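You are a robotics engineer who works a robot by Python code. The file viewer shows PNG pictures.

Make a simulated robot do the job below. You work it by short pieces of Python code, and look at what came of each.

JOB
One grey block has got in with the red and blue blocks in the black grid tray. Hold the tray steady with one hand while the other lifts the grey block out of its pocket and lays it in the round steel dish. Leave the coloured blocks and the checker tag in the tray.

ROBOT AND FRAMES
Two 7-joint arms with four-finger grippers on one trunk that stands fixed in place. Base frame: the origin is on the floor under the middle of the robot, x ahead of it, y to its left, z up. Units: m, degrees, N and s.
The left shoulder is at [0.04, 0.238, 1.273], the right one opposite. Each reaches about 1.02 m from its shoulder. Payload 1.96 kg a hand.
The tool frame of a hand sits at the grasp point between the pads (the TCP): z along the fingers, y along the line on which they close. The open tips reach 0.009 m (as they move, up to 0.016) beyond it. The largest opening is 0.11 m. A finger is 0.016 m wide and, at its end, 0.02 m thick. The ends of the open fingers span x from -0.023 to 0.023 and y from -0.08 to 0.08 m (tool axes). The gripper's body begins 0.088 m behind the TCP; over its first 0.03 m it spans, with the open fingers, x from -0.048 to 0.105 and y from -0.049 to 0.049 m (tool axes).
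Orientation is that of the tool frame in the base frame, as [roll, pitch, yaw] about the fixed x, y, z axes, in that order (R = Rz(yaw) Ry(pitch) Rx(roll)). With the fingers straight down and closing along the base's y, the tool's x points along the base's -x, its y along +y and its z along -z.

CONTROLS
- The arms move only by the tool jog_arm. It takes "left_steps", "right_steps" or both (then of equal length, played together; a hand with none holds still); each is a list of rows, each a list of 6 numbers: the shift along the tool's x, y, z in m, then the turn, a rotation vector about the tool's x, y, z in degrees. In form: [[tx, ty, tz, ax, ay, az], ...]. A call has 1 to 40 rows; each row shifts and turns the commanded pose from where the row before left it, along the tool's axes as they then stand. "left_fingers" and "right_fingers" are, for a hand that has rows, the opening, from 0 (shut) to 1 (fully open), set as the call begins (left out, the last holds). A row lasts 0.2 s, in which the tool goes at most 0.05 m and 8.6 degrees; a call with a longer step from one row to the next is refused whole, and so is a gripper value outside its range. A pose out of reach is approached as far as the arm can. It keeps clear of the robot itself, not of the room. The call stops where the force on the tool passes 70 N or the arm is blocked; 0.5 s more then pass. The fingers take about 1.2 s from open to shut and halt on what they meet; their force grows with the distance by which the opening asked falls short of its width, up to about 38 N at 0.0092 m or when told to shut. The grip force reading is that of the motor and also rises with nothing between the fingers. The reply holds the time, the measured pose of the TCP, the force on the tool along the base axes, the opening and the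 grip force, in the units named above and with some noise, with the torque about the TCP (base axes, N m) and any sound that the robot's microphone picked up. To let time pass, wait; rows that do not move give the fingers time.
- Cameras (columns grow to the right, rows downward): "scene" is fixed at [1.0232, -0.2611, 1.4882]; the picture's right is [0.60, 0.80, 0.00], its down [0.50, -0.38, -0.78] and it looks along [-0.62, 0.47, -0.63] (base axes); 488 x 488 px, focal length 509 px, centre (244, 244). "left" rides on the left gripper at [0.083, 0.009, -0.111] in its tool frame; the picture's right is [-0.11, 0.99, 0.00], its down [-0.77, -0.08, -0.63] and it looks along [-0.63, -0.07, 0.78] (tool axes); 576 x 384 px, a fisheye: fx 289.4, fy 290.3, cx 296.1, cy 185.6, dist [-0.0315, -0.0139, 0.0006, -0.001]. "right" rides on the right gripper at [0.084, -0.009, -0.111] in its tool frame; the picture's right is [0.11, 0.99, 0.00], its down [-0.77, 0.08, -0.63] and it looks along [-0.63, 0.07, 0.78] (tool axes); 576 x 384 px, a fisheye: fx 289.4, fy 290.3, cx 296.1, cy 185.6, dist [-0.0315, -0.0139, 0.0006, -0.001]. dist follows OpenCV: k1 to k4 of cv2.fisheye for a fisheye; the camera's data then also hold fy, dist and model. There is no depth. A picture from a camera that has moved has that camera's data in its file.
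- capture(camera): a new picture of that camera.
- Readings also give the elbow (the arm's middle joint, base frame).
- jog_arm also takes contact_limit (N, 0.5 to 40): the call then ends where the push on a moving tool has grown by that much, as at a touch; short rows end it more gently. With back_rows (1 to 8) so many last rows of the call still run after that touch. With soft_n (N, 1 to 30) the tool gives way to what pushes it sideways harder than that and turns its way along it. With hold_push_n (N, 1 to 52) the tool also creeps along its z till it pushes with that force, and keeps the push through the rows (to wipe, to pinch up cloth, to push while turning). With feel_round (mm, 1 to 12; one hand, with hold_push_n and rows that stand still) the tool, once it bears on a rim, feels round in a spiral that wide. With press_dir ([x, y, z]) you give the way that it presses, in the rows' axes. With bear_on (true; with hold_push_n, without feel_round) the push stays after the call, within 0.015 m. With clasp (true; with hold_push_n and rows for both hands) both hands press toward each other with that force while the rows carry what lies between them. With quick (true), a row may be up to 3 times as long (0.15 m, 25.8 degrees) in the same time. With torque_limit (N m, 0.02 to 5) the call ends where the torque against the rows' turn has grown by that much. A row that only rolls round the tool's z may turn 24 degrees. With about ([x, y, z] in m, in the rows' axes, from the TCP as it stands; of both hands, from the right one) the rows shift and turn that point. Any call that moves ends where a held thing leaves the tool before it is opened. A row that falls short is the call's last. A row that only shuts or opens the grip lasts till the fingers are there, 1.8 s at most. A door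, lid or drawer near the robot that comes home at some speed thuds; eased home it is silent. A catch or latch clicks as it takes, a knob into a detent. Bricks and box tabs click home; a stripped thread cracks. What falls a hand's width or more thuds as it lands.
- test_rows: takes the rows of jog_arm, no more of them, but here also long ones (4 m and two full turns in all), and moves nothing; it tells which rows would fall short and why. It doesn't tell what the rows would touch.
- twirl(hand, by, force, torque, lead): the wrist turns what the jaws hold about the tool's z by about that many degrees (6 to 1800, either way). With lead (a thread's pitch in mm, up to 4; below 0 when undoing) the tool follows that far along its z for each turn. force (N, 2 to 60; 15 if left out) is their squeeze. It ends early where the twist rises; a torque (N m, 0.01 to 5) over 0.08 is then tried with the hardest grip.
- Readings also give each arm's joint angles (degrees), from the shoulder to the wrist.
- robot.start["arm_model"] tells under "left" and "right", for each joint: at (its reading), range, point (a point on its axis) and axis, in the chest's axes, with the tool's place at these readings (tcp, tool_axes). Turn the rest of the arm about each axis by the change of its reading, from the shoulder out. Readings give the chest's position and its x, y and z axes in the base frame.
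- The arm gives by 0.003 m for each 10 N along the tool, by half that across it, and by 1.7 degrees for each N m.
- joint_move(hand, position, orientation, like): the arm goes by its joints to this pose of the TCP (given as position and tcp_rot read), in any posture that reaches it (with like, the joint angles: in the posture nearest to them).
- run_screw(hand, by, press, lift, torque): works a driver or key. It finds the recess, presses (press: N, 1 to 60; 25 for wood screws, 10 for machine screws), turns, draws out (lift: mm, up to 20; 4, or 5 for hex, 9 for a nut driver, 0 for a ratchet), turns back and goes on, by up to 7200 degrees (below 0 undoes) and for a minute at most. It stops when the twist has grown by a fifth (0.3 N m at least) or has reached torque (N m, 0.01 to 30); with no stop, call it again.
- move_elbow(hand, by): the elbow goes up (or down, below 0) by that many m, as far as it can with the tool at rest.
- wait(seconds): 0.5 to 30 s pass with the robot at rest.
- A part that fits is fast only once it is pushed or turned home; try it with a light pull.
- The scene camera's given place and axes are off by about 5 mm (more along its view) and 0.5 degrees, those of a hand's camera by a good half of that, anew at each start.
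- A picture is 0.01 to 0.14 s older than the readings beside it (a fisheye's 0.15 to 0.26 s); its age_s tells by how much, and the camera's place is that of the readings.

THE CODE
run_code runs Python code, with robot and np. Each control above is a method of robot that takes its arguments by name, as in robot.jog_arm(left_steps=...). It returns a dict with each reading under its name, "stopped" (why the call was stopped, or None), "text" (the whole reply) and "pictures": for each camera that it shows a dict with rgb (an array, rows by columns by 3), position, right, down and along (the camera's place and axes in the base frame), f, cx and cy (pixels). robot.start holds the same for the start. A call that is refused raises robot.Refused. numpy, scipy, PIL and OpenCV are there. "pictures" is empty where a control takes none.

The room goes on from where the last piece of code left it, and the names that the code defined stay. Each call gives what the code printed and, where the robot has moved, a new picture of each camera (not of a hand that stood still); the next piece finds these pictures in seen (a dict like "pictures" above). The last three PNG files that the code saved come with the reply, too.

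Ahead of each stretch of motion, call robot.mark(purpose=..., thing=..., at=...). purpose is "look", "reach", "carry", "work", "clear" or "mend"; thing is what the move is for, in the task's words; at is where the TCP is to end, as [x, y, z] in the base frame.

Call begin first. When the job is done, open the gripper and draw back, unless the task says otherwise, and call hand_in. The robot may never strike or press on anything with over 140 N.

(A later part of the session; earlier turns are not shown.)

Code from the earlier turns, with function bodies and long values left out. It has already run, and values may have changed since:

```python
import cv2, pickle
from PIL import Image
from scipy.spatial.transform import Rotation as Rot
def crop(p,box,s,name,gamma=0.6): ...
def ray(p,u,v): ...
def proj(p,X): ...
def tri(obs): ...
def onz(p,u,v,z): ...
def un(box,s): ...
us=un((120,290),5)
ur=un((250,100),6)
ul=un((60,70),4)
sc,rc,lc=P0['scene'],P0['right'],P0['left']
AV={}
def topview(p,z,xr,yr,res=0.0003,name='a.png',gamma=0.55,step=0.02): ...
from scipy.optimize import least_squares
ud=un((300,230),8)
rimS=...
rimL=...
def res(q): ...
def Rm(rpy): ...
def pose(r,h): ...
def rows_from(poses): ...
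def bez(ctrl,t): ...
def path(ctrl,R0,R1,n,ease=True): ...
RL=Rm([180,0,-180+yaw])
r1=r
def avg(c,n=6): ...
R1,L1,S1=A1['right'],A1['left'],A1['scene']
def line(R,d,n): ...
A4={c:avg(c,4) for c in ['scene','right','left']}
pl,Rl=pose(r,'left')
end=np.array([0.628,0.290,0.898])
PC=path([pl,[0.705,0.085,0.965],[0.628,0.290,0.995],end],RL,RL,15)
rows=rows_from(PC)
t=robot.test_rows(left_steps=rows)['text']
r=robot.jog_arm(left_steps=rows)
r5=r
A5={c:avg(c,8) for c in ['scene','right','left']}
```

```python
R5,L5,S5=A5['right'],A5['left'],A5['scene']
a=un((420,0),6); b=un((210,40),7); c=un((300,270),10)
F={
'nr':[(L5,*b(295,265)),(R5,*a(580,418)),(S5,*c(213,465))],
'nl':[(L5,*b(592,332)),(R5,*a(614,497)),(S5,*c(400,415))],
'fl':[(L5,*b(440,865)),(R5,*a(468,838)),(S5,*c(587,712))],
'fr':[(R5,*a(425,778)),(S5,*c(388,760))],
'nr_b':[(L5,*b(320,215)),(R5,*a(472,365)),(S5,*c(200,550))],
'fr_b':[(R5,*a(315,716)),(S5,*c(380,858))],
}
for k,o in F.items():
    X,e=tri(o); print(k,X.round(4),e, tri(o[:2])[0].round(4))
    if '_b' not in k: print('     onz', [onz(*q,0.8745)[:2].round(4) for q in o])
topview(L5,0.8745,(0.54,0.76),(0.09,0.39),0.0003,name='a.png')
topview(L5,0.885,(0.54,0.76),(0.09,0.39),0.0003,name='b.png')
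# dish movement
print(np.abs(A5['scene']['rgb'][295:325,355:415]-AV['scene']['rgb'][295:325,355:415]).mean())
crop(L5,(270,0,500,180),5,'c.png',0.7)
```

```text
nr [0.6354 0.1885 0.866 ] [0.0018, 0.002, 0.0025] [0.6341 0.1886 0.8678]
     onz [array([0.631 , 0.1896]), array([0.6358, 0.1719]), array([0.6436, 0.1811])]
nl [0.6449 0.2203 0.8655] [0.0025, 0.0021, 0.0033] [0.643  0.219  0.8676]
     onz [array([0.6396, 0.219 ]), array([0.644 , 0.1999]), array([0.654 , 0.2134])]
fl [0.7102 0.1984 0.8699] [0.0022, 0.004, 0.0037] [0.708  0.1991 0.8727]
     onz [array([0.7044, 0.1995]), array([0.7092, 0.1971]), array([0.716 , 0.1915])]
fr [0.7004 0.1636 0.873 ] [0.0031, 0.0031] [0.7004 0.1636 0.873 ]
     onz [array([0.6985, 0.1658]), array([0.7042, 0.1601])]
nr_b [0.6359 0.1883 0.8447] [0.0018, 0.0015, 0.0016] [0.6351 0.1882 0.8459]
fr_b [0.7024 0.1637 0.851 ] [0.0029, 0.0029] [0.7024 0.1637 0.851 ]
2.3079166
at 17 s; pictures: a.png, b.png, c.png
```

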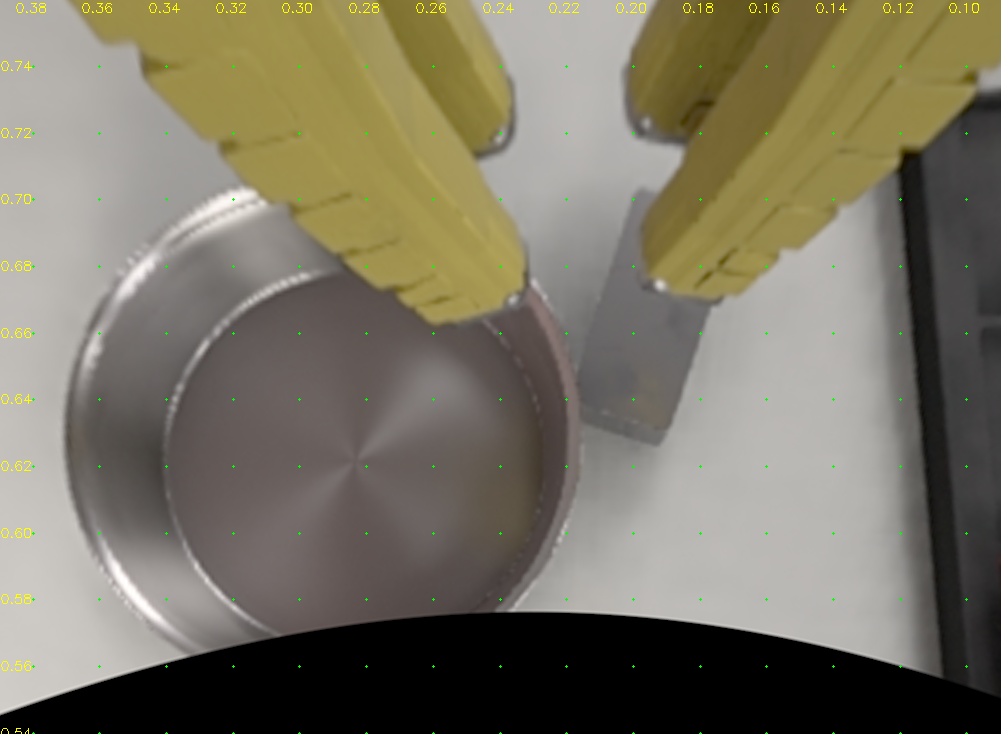

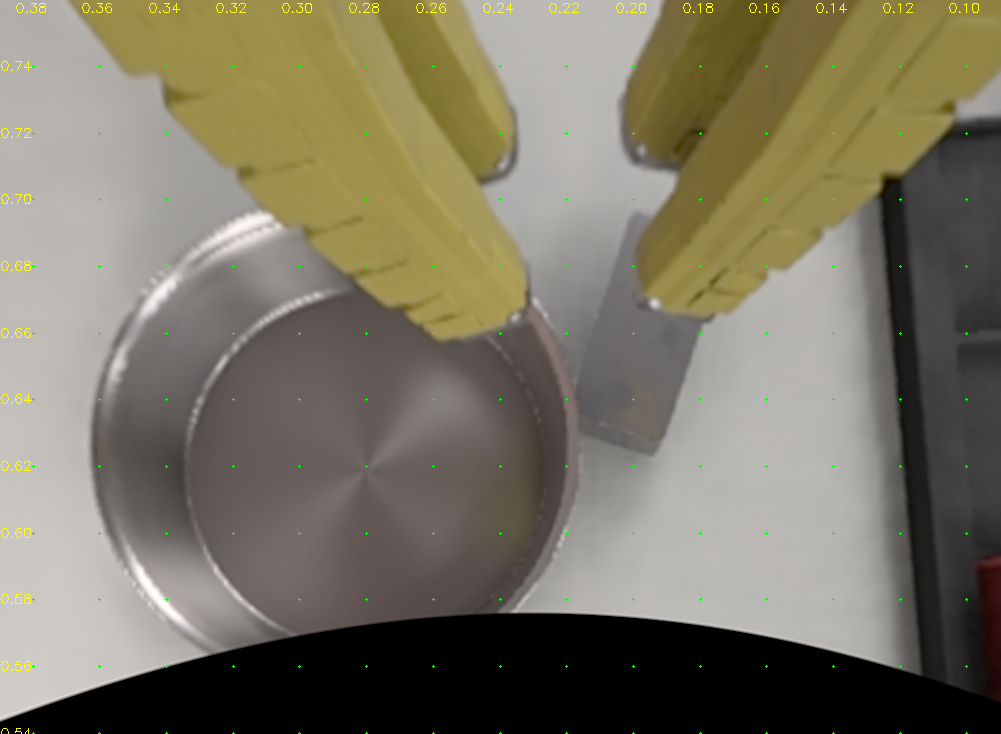

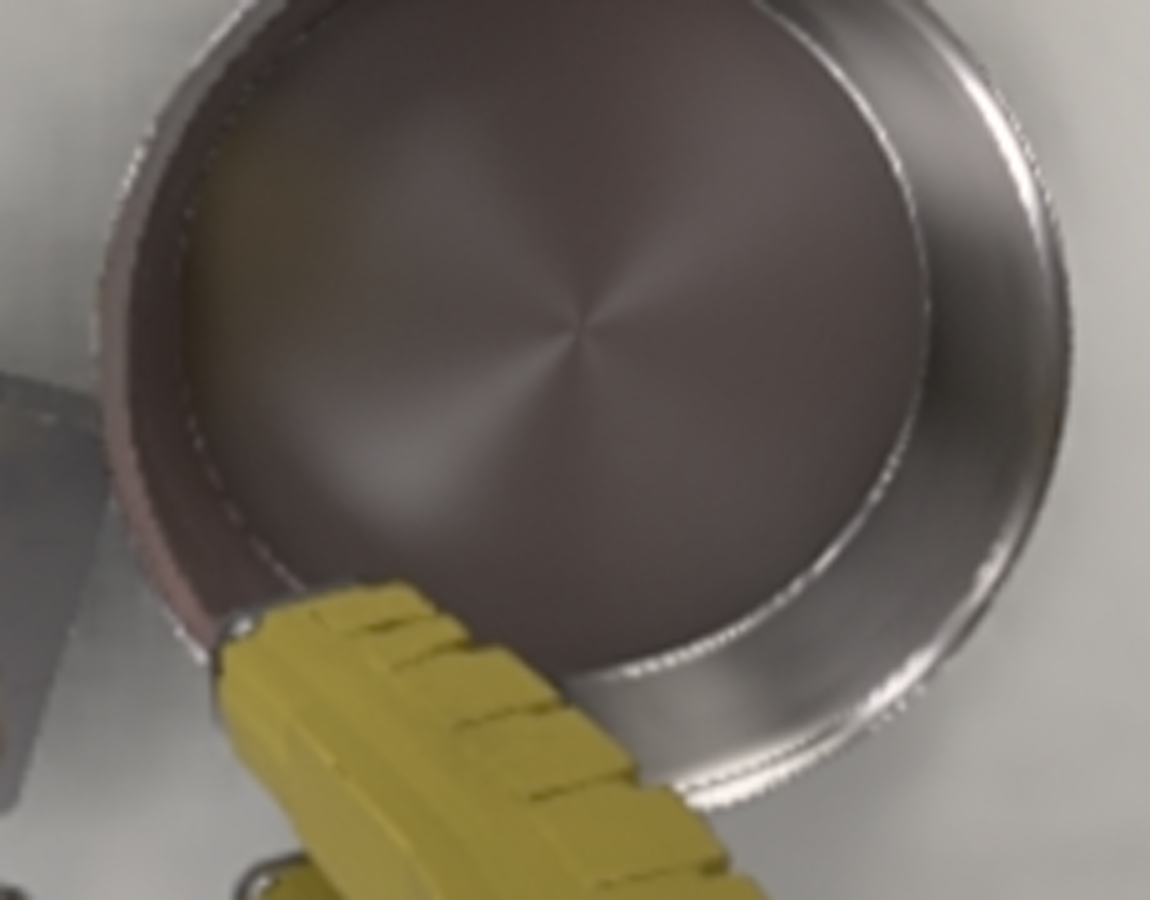

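```python
a1=un((200,0),4); b1=un((100,0),4); d5=un((270,0),5)
cams={'S':(sc,'s'),'R0':(AV['right'],'r'),'L0':(AV['left'],'l'),'R1':(R1,'r'),'L1':(L1,'l'),'R5':(R5,'r'),'L5':(L5,'l')}
OB={
'tag_nr':[('S',us(433,440)),('R0',ur(410,425)),('L0',ul(248,302))],
'tag_nl':[('S',us(560,345)),('R0',ur(575,460)),('L0',ul(336,294))],
'tag_fl':[('S',us(677,450)),('R0',ur(527,596)),('R1',a1(607,188)),('L1',b1(495,187)),('R5',un((330,30),4)(259,136))],
'tag_fr':[('S',us(545,550)),('R0',ur(365,570)),('R1',a1(301,179)),('L1',b1(236,250))],
'g_fr':[('S',us(945,560)),('R0',ur(528,805)),('R1',a1(668,645)),('L1',b1(703,619))],
'g_fl':[('S',us(1027,490)),('R0',ur(617,815)),('R1',a1(792,622)),('L1',b1(886,600))],
'g_nl':[('S',us(853,348)),('R0',ur(685,675)),('R1',a1(880,312)),('L1',b1(857,238))],
'g_nr':[('S',us(773,410)),('R1',a1(750,310)),('L1',b1(643,264))],
'red1_fr':[('S',us(588,248)),('R0',ur(678,468)),('L0',ul(360,280))],
'red1_fl':[('S',us(670,195)),('R0',ur(782,487)),('L0',ul(428,277))],
'red2_fl':[('S',us(493,597)),('R0',ur(280,607)),('L0',ul(236,428)),('R1',a1(137,278)),('L1',b1(113,350))],
'pock_nr':[('S',us(598,573)),('R1',a1(328,265)),('L1',b1(300,303))],
'pock_nl':[('S',us(692,503)),('R1',a1(536,262)),('L1',b1(474,267)),('R5',un((330,30),4)(171,222))],
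'pockL_fl':[('R1',a1(835,255)),('L1',b1(848,190)),('R5',a(157,497))],
'dishc':[('S',ud(497,497)),('L0',ul(937,342)),('L5',d5(580,328))],
}
BL=[((-1,-1,1),'L5',b(295,265)),((-1,-1,1),'R5',a(580,418)),((-1,-1,1),'S',c(213,465)),
((-1,1,1),'R5',a(614,497)),((-1,1,1),'S',c(400,415)),((-1,1,1),'L5',b(595,332)),
((1,1,1),'L5',b(440,865)),((1,1,1),'R5',a(468,838)),((1,1,1),'S',c(587,712)),
((1,-1,1),'R5',a(425,778)),((1,-1,1),'S',c(388,760)),
((-1,-1,0),'L5',b(320,215)),((-1,-1,0),'R5',a(472,365)),((-1,-1,0),'S',c(200,550)),
((1,-1,0),'R5',a(315,716)),((1,-1,0),'S',c(380,858)),((1,1,0),'S',c(570,805))]
RIM=[('S',q) for q in rimS]+[('L0',q) for q in rimL]+[('L5',d5(*q)) for q in [(245,0),(150,125),(105,250),(93,340),(110,490),(180,635),(705,812),(820,778),(925,690),(1030,545),(1073,350),(1045,180),(975,55)]]
names=list(OB); ck=list(cams)
def adj(k,q):
    p,t=cams[k]; i='srl'.index(t); j=ck.index(k)
    e=q[6*i:6*i+6]+q[18+6*j:24+6*j]
    M=np.stack([p['right'],p['down'],p['along']],1); M2=M@Rot.from_rotvec(e[3:]).as_matrix()
    d=dict(p); d['position']=p['position']+M@e[:3]; d['right'],d['down'],d['along']=M2.T; return d
o0=18+6*len(ck)
def corner(B,s):
    cs,sn=np.cos(B[3]),np.sin(B[3]); x=s[0]*B[4]/2;y=s[1]*B[5]/2
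    return np.array([B[0]+cs*x-sn*y,B[1]+sn*x+cs*y,B[2]+s[2]*B[6]])
def resid(q):
    C={k:adj(k,q) for k in ck}; r=[]
    r+=list(q[0:3]/[.005,.005,.008])+list(q[3:6]/np.radians(.5))
    for i in(1,2): r+=list(q[6*i:6*i+3]/.002)+list(q[6*i+3:6*i+6]/np.radians(.3))
    for j in range(len(ck)): r+=list(q[18+6*j:21+6*j]/.001)+list(q[21+6*j:24+6*j]/np.radians(.15))
    B=q[o0:o0+7]; D=q[o0+7:o0+11]; X=q[o0+11:].reshape(-1,3)
    for n,x in zip(names,X):
        for k,uv in OB[n]: r+=list((proj(C[k],x)[0]-uv)/0.6)
    for s,k,uv in BL: r+=list((proj(C[k],corner(B,s))[0]-uv)/0.7)
    for k,uv in RIM:
        x=onz(C[k],*uv,D[2]); r.append((np.hypot(*(x[:2]-D[:2]))-D[3])/(0.0005 if k=='L5' else 0.001))
    r+=list((X[-1][:2]-D[:2])/0.0005)
    return np.array(r)
X0=[tri([(cams[k][0],*uv) for k,uv in OB[n]])[0] for n in names]
q0=np.r_[np.zeros(o0),[0.671,0.193,0.846,-0.31,0.068,0.033,0.024],[0.628,0.29,0.88,0.075],np.ravel(X0)]
f=least_squares(resid,q0,x_scale=0.001,loss='soft_l1'); q=f.x
print('rms',np.sqrt(np.mean(f.fun**2)),np.abs(f.fun).max())
B=q[o0:o0+7];D=q[o0+7:o0+11]
print('block',B.round(4),np.degrees(B[3]));print('dish',D.round(4))
for n,x in zip(names,q[o0+11:].reshape(-1,3)): print(n,x.round(4))
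print(q[:18].reshape(3,6).round(4))
# finger outline on tool plane x=0.023
def toolview(P,rd,xx):
    p,Rq=pose(rd,'left'); res=0.0002
    ys=np.arange(-0.07,0.07,res); zs=np.arange(-0.06,0.03,res)
    Z,Y=np.meshgrid(zs,ys,indexing='ij')
    uv=proj(P,Rq.apply(np.stack([np.full(Z.size,xx),Y.ravel(),Z.ravel()],1))+p).astype(np.float32)
    im=cv2.remap(np.asarray(P['rgb'],np.float32),uv[:,0].reshape(Z.shape),uv[:,1].reshape(Z.shape),cv2.INTER_CUBIC)
    im=(np.clip(im/255,0,1)**.7*255).astype(np.uint8)
    for y in np.arange(-0.06,0.07,0.01):
        cc=int((y+.07)/res); cv2.line(im,(cc,0),(cc,999),(0,160,255),1); cv2.putText(im,'%d'%round(y*1000),(cc+2,12),0,.4,(255,255,255))
    for z in np.arange(-0.05,0.03,0.01):
        cc=int((z+.06)/res); cv2.line(im,(0,cc),(999,cc),(0,160,255),1); cv2.putText(im,'%d'%round(z*1000),(2,cc-2),0,.4,(255,255,255))
    return im
rd4={'left_position':[0.7101,0.0721,0.9122],'left_tcp_rot':[-179.8,-0.2,-175.4]}
Image.fromarray(np.vstack([toolview(L1,r1,0.023),toolview(A4['left'],rd4,0.023)])).save('a.png')
```

```text
rms 0.865606605419486 4.667516327987918
block [ 0.6709  0.1928  0.8475 -0.3016  0.0686  0.0323  0.0213] -17.282565295091658
dish [0.6275 0.2897 0.8862 0.0746]
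tag_nr [ 0.6178 -0.0283  0.8614]
tag_nl [0.6132 0.0217 0.8626]
tag_fl [0.6646 0.0262 0.8641]
tag_fr [ 0.669  -0.024   0.8643]
g_fr [0.7448 0.0578 0.8764]
g_fl [0.7419 0.0914 0.8761]
g_nl [0.6745 0.0857 0.8748]
g_nr [0.678  0.0518 0.8756]
red1_fr [0.5974 0.0446 0.877 ]
red1_fl [0.5953 0.0779 0.8769]
red2_fl [ 0.6804 -0.0481  0.8764]
pock_nr [ 0.6825 -0.0153  0.8593]
pock_nl [0.6796 0.0197 0.8595]
pockL_fl [0.6691 0.0852 0.8601]
dishc [0.6274 0.2895 0.8576]
[[ 0.0024 -0.0044  0.0068 -0.0021 -0.0055 -0.0014]
 [-0.001  -0.0008  0.0006  0.0049 -0.0008  0.0014]
 [-0.0005  0.0017 -0.0006  0.0014  0.0032  0.0034]]
at 17 s; pictures: a.png
```

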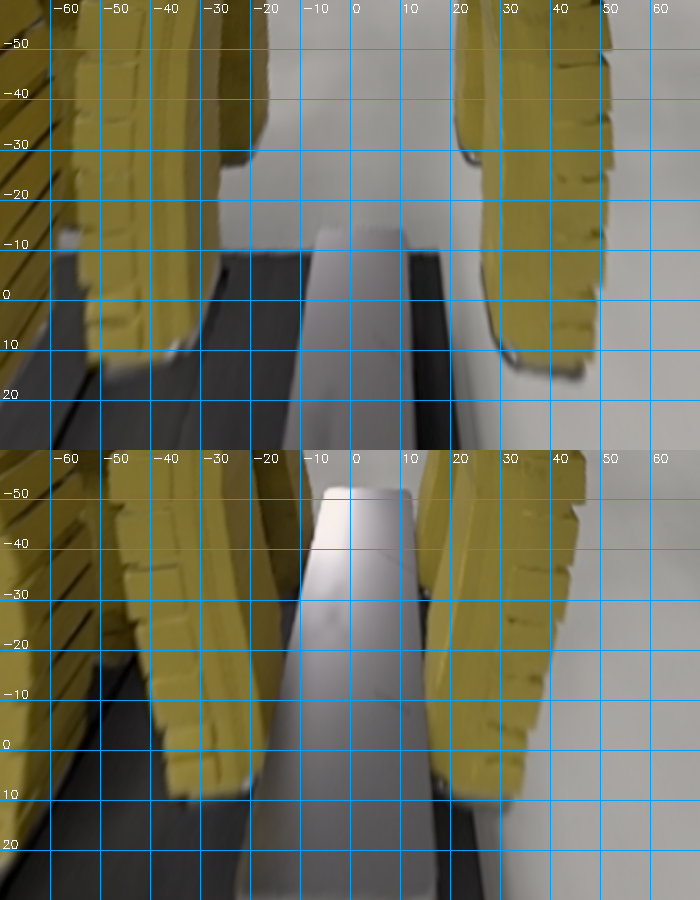

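```python
by=B[3]; es=np.array([np.cos(by),np.sin(by),0]); en=np.array([-np.sin(by),np.cos(by),0])
def bp(s,n,z): return np.array([B[0],B[1],z])+s*es+n*en
RL2=Rm([180,0,-180+np.degrees(by)])
pl,Rl=pose(r5,'left')
hov=bp(0.029,-0.001,0.897)
PH=path([pl,bp(0.029,-0.001,0.945),hov],Rl,RL2,9)
for p,_ in PH: print(p.round(4))
ext=[(bp(0.028,-0.001,0.87),RL2),(bp(0.021,-0.001,0.863),RL2),(bp(0.027,-0.012,0.875),RL2),(bp(0.027,-0.012,0.92),RL2),(np.array([0.647,0.284,0.92]),RL2),(np.array([0.647,0.284,0.868]),RL2)]
print(robot.test_rows(left_steps=rows_from(PH+ext))['text'])
```

```text
[0.6542 0.2214 0.9592]
[0.6565 0.2194 0.9584]
[0.6627 0.214  0.9559]
[0.6714 0.2065 0.9513]
[0.681  0.1982 0.9439]
[0.6894 0.1909 0.9332]
[0.695  0.1861 0.9206]
[0.6976 0.1839 0.9087]
[0.6982 0.1833 0.9002]
[0.6983 0.1833 0.897 ]
every row is in reach
at 17 s; pictures: scene
```

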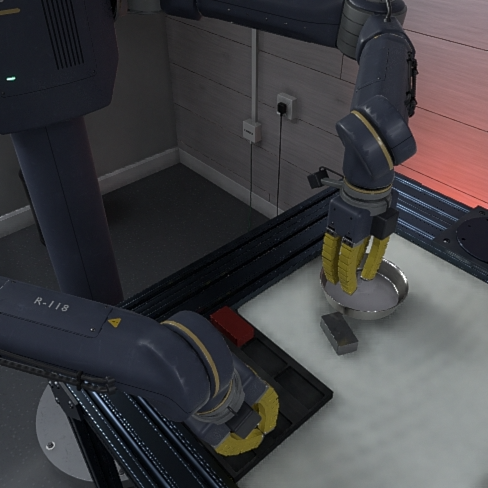

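```python
robot.mark(purpose="mend",thing="grey block",at=bp(0.021,-0.001,0.863).round(4).tolist())
r=robot.jog_arm(left_steps=rows_from(PH),left_fingers=0.39)
print(r['stopped']);print(r['text'])
r6=r
A6={c_:avg(c_,6) for c_ in ['scene','right','left']}
def cor(p,t):
    i='srl'.index(t); e=q[6*i:6*i+6]
    M=np.stack([p['right'],p['down'],p['along']],1); M2=M@Rot.from_rotvec(e[3:]).as_matrix()
    d=dict(p); d['position']=p['position']+M@e[:3]; d['right'],d['down'],d['along']=M2.T; return d
def overlay(P,box,s,name,curves):
    crop(P,box,s,name,0.7); im=np.array(Image.open(name))
    for X,col in curves:
        uv=(proj(P,np.array(X))-box[:2]+.5)*s-.5
        cv2.polylines(im,[uv.round().astype(np.int32)],True,col,1)
    Image.fromarray(im).save(name)
top=[corner(B,s) for s in[(-1,-1,1),(-1,1,1),(1,1,1),(1,-1,1)]]
rim=[[D[0]+D[3]*np.cos(t),D[1]+D[3]*np.sin(t),D[2]] for t in np.linspace(0,6.283,80)]
overlay(cor(A6['left'],'l'),(190,0,450,220),4,'a.png',[(top,(0,255,0)),(rim,(255,0,0))])
```

```text
None
clock: 18.8
left_position: [0.6985, 0.1865, 0.8954]
left_tcp_rot: [179.8, -0.1, 162.8]
left_contact_force: [0.1, -0.7, 0.4]
left_torque: [0.02, 0.01, -0.06]
left_grip_width: 0.0436
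left_grip_force: 3.7
left_joint angles: [90.6, 23.6, -116.6, 71.8, -102.4, 77.1, -172.9]
left_elbow: [0.4569, 0.3895, 1.2602]
right_position: [0.7234, -0.0231, 0.8769]
right_tcp_rot: [155.0, 0.0, -175.3]
right_contact_force: [-2.5, -1.1, 9.8]
right_still pressing with: 10
right_torque: [-0.13, 0.04, -0.06]
right_grip_width: 0.0
right_grip_force: 29.1
right_joint angles: [72.8, 14.6, -85.7, 55.5, -104.5, 78.7, -171.7]
right_elbow: [0.4598, -0.3169, 1.1446]
left joints allow a turn about the tool's z of: [0.0, -360.0]
chest position: [-0.0011, -0.0004, 1.2741]
chest axes: [[1.0, 0.0, 0.0004], [0.0, 1.0, 0.0], [-0.0004, 0.0, 1.0]]
at 19 s; pictures: scene, left, a.png
```

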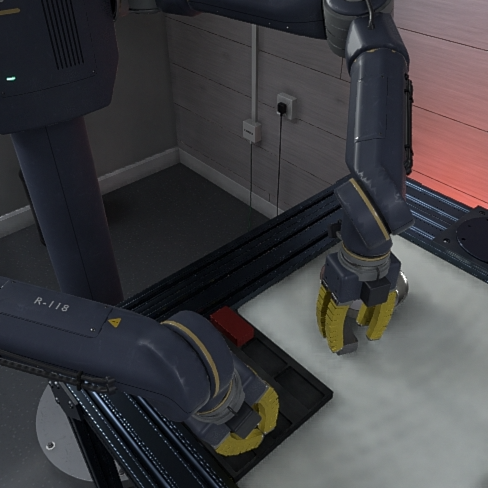

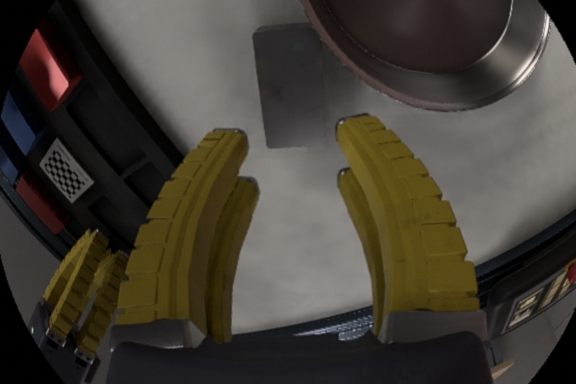

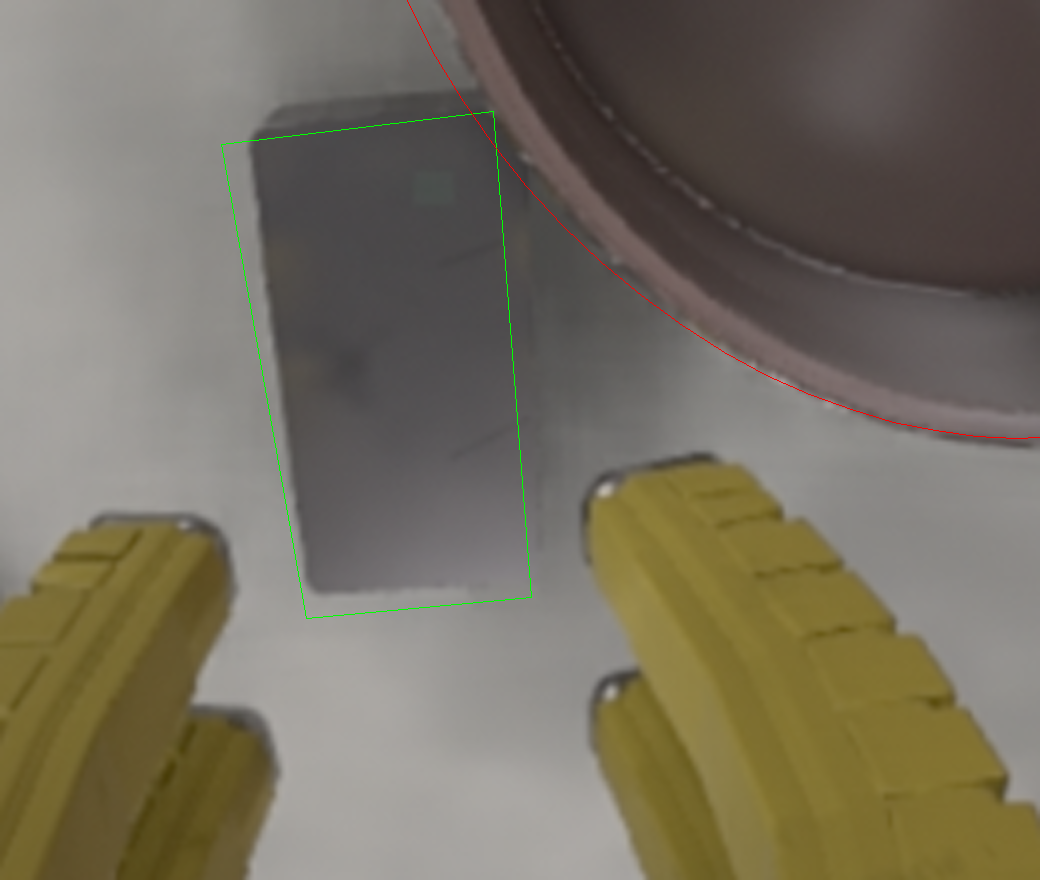

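```python
for i in range(3):
    rr=robot.capture(camera='left'); print({k:v for k,v in rr.items() if k!='pictures'},rr['pictures']['left']['position'],rr['pictures']['left']['age_s'])
print(A6['left']['position'],seen['left']['position'])
L6=avg('left',8); L6c=cor(L6,'l')
print(np.abs(L6['rgb']-A6['left']['rgb']).mean())
overlay(L6c,(220,0,400,180),6,'a.png',[(top,(0,255,0)),(rim,(255,0,0))])
e=un((190,0),4)
p6,R6=pose(r6,'left')
for z in (0.866,0.869,0.872):
    print(z,[R6.inv().apply(onz(L6c,*e(*uv),z)-p6)[:2].round(4) for uv in [(249,135),(518,102),(543,580),(309,595)]])
for z in (0.880,0.883,0.886):
    print(z,[R6.inv().apply(onz(L6c,*e(*uv),z)-p6)[:2].round(4) for uv in [(440,10),(525,160),(615,262),(745,365),(835,410),(1030,445)]])
R6p=avg('right',6); crop(R6p,(440,30,576,200),6,'b.png',0.7)
```

```text
{'stopped': None, 'text': 'taken', 'taken': ''} [0.6224 0.2182 1.0069] 0.246
{'stopped': None, 'text': 'taken', 'taken': ''} [0.6224 0.2182 1.0069] 0.246
{'stopped': None, 'text': 'taken', 'taken': ''} [0.6224 0.2182 1.0069] 0.246
[0.6224 0.2182 1.0069] [0.6224 0.2182 1.0069]
2.1090438
0.866 [array([ 0.0627, -0.0153]), array([0.0631, 0.0173]), array([-0.0051,  0.0159]), array([-0.0039, -0.0179])]
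0.869 [array([ 0.0631, -0.0148]), array([0.0635, 0.0171]), array([-0.0032,  0.0157]), array([-0.0021, -0.0173])]
0.872 [array([ 0.0635, -0.0143]), array([0.0638, 0.0169]), array([-0.0014,  0.0155]), array([-0.0003, -0.0168])]
0.88 [array([0.0762, 0.0091]), array([0.058 , 0.0165]), array([0.0452, 0.0258]), array([0.0315, 0.0412]), array([0.0251, 0.0531]), array([0.0197, 0.0822])]
0.883 [array([0.0764, 0.009 ]), array([0.0586, 0.0163]), array([0.0461, 0.0254]), array([0.0327, 0.0404]), array([0.0264, 0.052 ]), array([0.0212, 0.0805])]
0.886 [array([0.0765, 0.009 ]), array([0.0591, 0.0161]), array([0.0469, 0.025 ]), array([0.0339, 0.0396]), array([0.0278, 0.051 ]), array([0.0226, 0.0787])]
at 19 s; pictures: a.png, b.png
```

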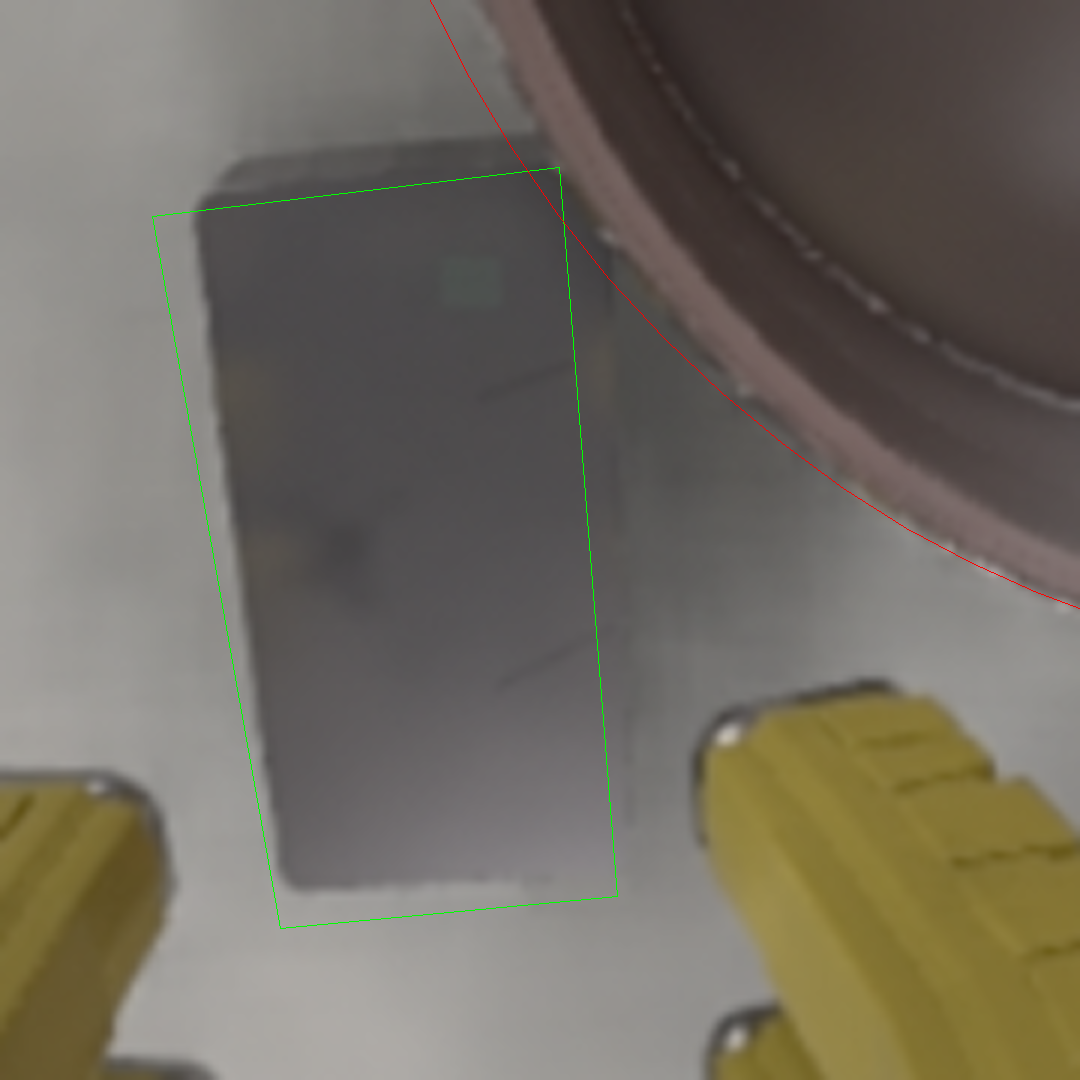

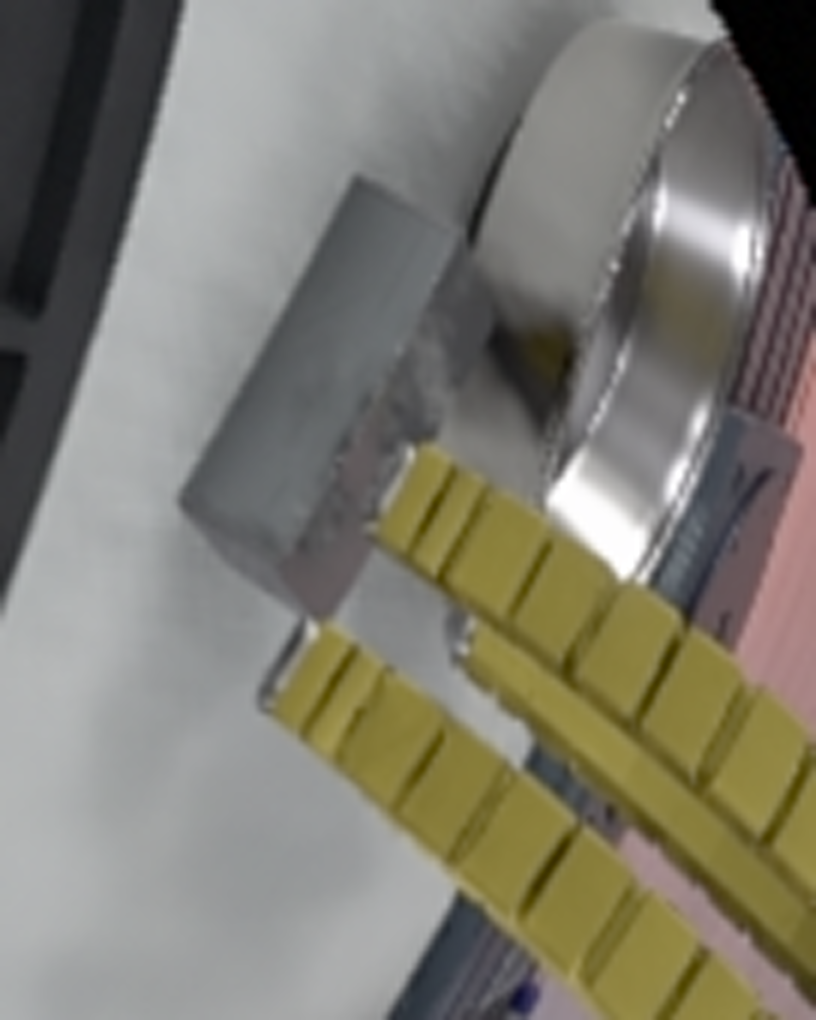

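```python
rows=[[0,-0.0001,0.004,0,0,0]]*5+[[0.0005,-0.0001,0.0028,0,0,0]]*4+[[0]*6]
r=robot.jog_arm(left_steps=rows,contact_limit=3)
print(r['stopped']);print(r['text'])
r7=r
L7=avg('left',8); L7c=cor(L7,'l')
overlay(L7c,(190,0,490,260),4,'a.png',[(top,(0,255,0)),(rim,(255,0,0))])
R7p=avg('right',6); crop(R7p,(440,30,576,200),6,'b.png',0.7)
S7=avg('scene',6); crop(S7,(300,270,420,390),8,'c.png',0.7)
```

```text
None
clock: 21.1
left_position: [0.696, 0.1839, 0.8629]
left_tcp_rot: [179.9, -0.2, 162.8]
left_contact_force: [-0.4, 0.3, 0.4]
left_torque: [0.01, -0.04, -0.02]
left_grip_width: 0.0436
left_grip_force: 3.6
left_joint angles: [87.6, 22.8, -116.6, 70.1, -103.1, 75.1, -172.3]
left_elbow: [0.4605, 0.3824, 1.2402]
right_position: [0.7234, -0.0232, 0.8769]
right_tcp_rot: [155.0, 0.0, -175.3]
right_contact_force: [-2.4, -1.4, 10.6]
right_still pressing with: 10
right_torque: [-0.12, 0.04, -0.04]
right_grip_width: 0.0
right_grip_force: 29.9
right_joint angles: [72.8, 14.6, -85.7, 55.5, -104.5, 78.7, -171.7]
right_elbow: [0.4598, -0.3169, 1.1446]
left joints allow a turn about the tool's z of: [0.0, -360.0]
chest position: [-0.0011, -0.0004, 1.2741]
chest axes: [[1.0, 0.0, 0.0004], [0.0, 1.0, 0.0], [-0.0004, 0.0, 1.0]]
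at 21 s; pictures: scene, left, a.png, b.png, c.png
```

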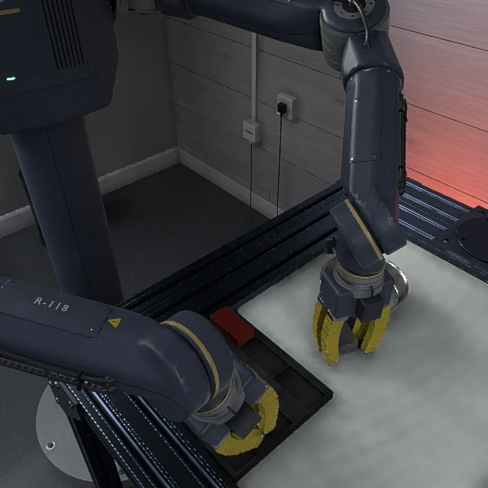

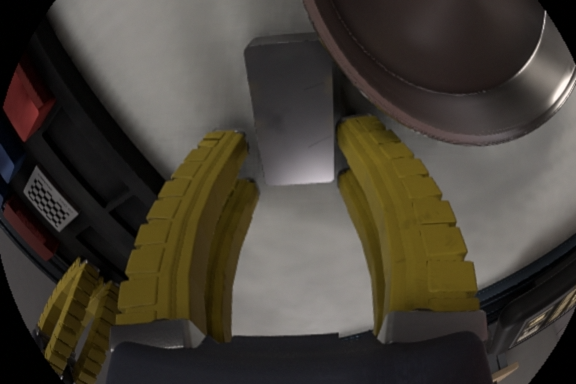

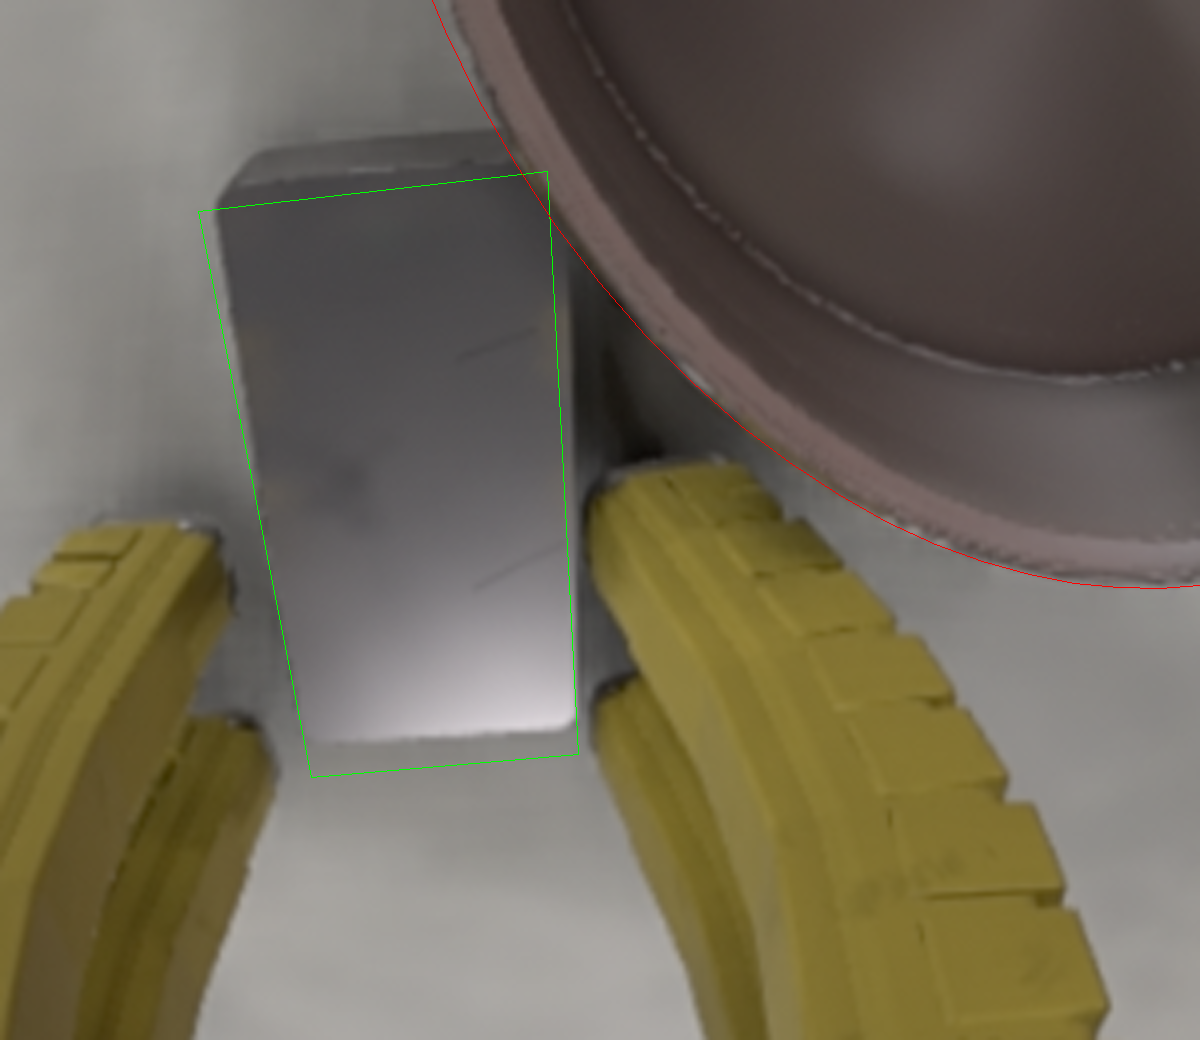

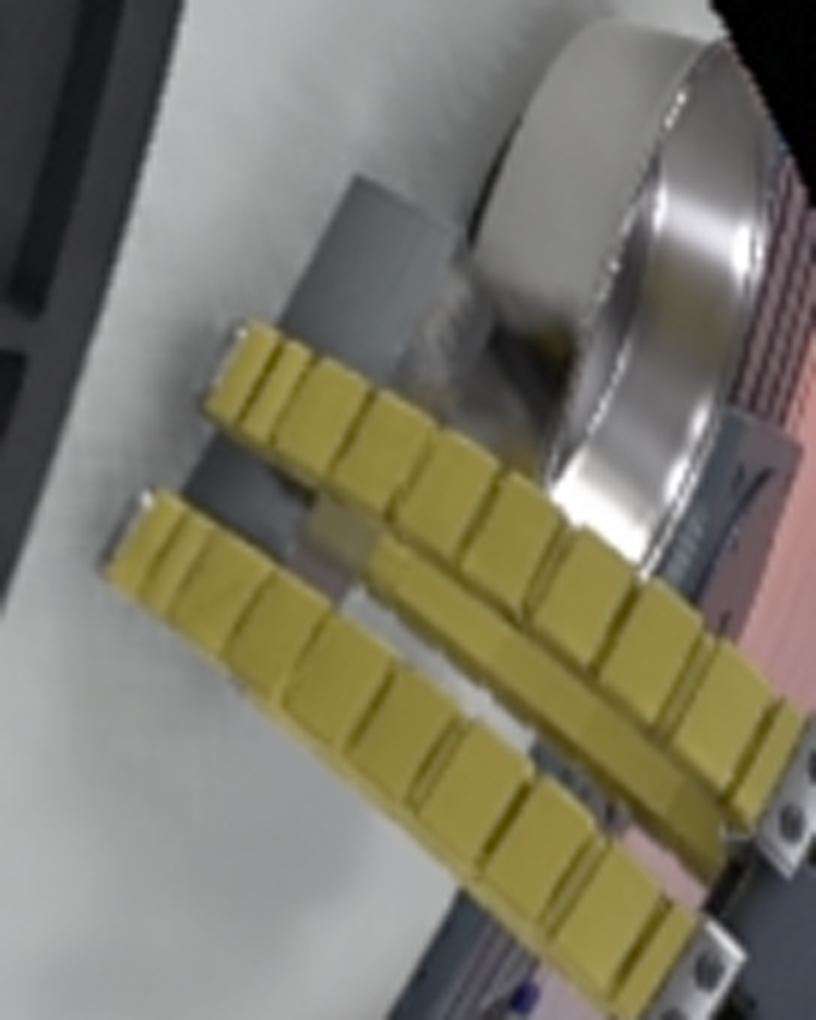

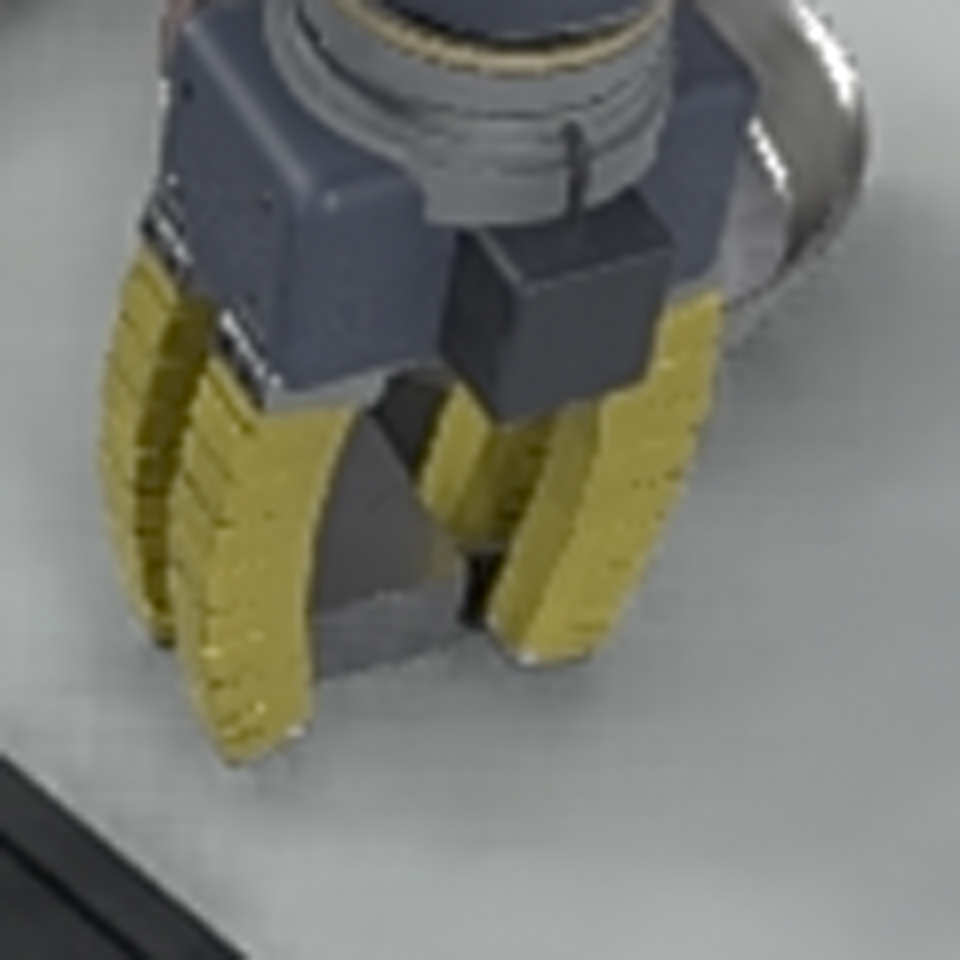

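```python
r=robot.jog_arm(left_steps=[[0]*6],left_fingers=0.1)
print(r['stopped']);print(r['text'])
r8=r
L8=avg('left',8)
crop(L8,(190,0,490,260),4,'a.png',0.7)
R8p=avg('right',6); crop(R8p,(440,30,576,200),6,'b.png',0.7)
S8=avg('scene',6); crop(S8,(300,270,420,390),8,'c.png',0.7)
```

```text
None
clock: 22.0
left_position: [0.6961, 0.1834, 0.8658]
left_tcp_rot: [179.9, -0.2, 162.9]
left_contact_force: [-0.6, 0.1, 4.5]
left_mean force: [-0.65, -0.03, 1.65]
left_torque: [0.01, 0.04, 0.01]
left_grip_width: 0.0322
left_grip_force: 37.8
left_joint angles: [87.8, 22.9, -116.6, 70.2, -103.0, 75.2, -172.4]
left_elbow: [0.4597, 0.3822, 1.2402]
right_position: [0.7234, -0.0232, 0.8769]
right_tcp_rot: [155.0, 0.0, -175.3]
right_contact_force: [-1.6, -0.5, 10.9]
right_mean force: [-2.5, -0.54, 10.44]
right_still pressing with: 10
right_torque: [-0.14, 0.06, -0.01]
right_grip_width: 0.0
right_grip_force: 29.4
right_joint angles: [72.8, 14.6, -85.7, 55.5, -104.5, 78.7, -171.8]
right_elbow: [0.4598, -0.3169, 1.1446]
left joints allow a turn about the tool's z of: [0.0, -360.0]
chest position: [-0.0012, -0.0004, 1.2741]
chest axes: [[1.0, 0.0, 0.0005], [0.0, 1.0, 0.0], [-0.0005, 0.0, 1.0]]
at 22 s; pictures: scene, left, a.png, b.png, c.png
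```

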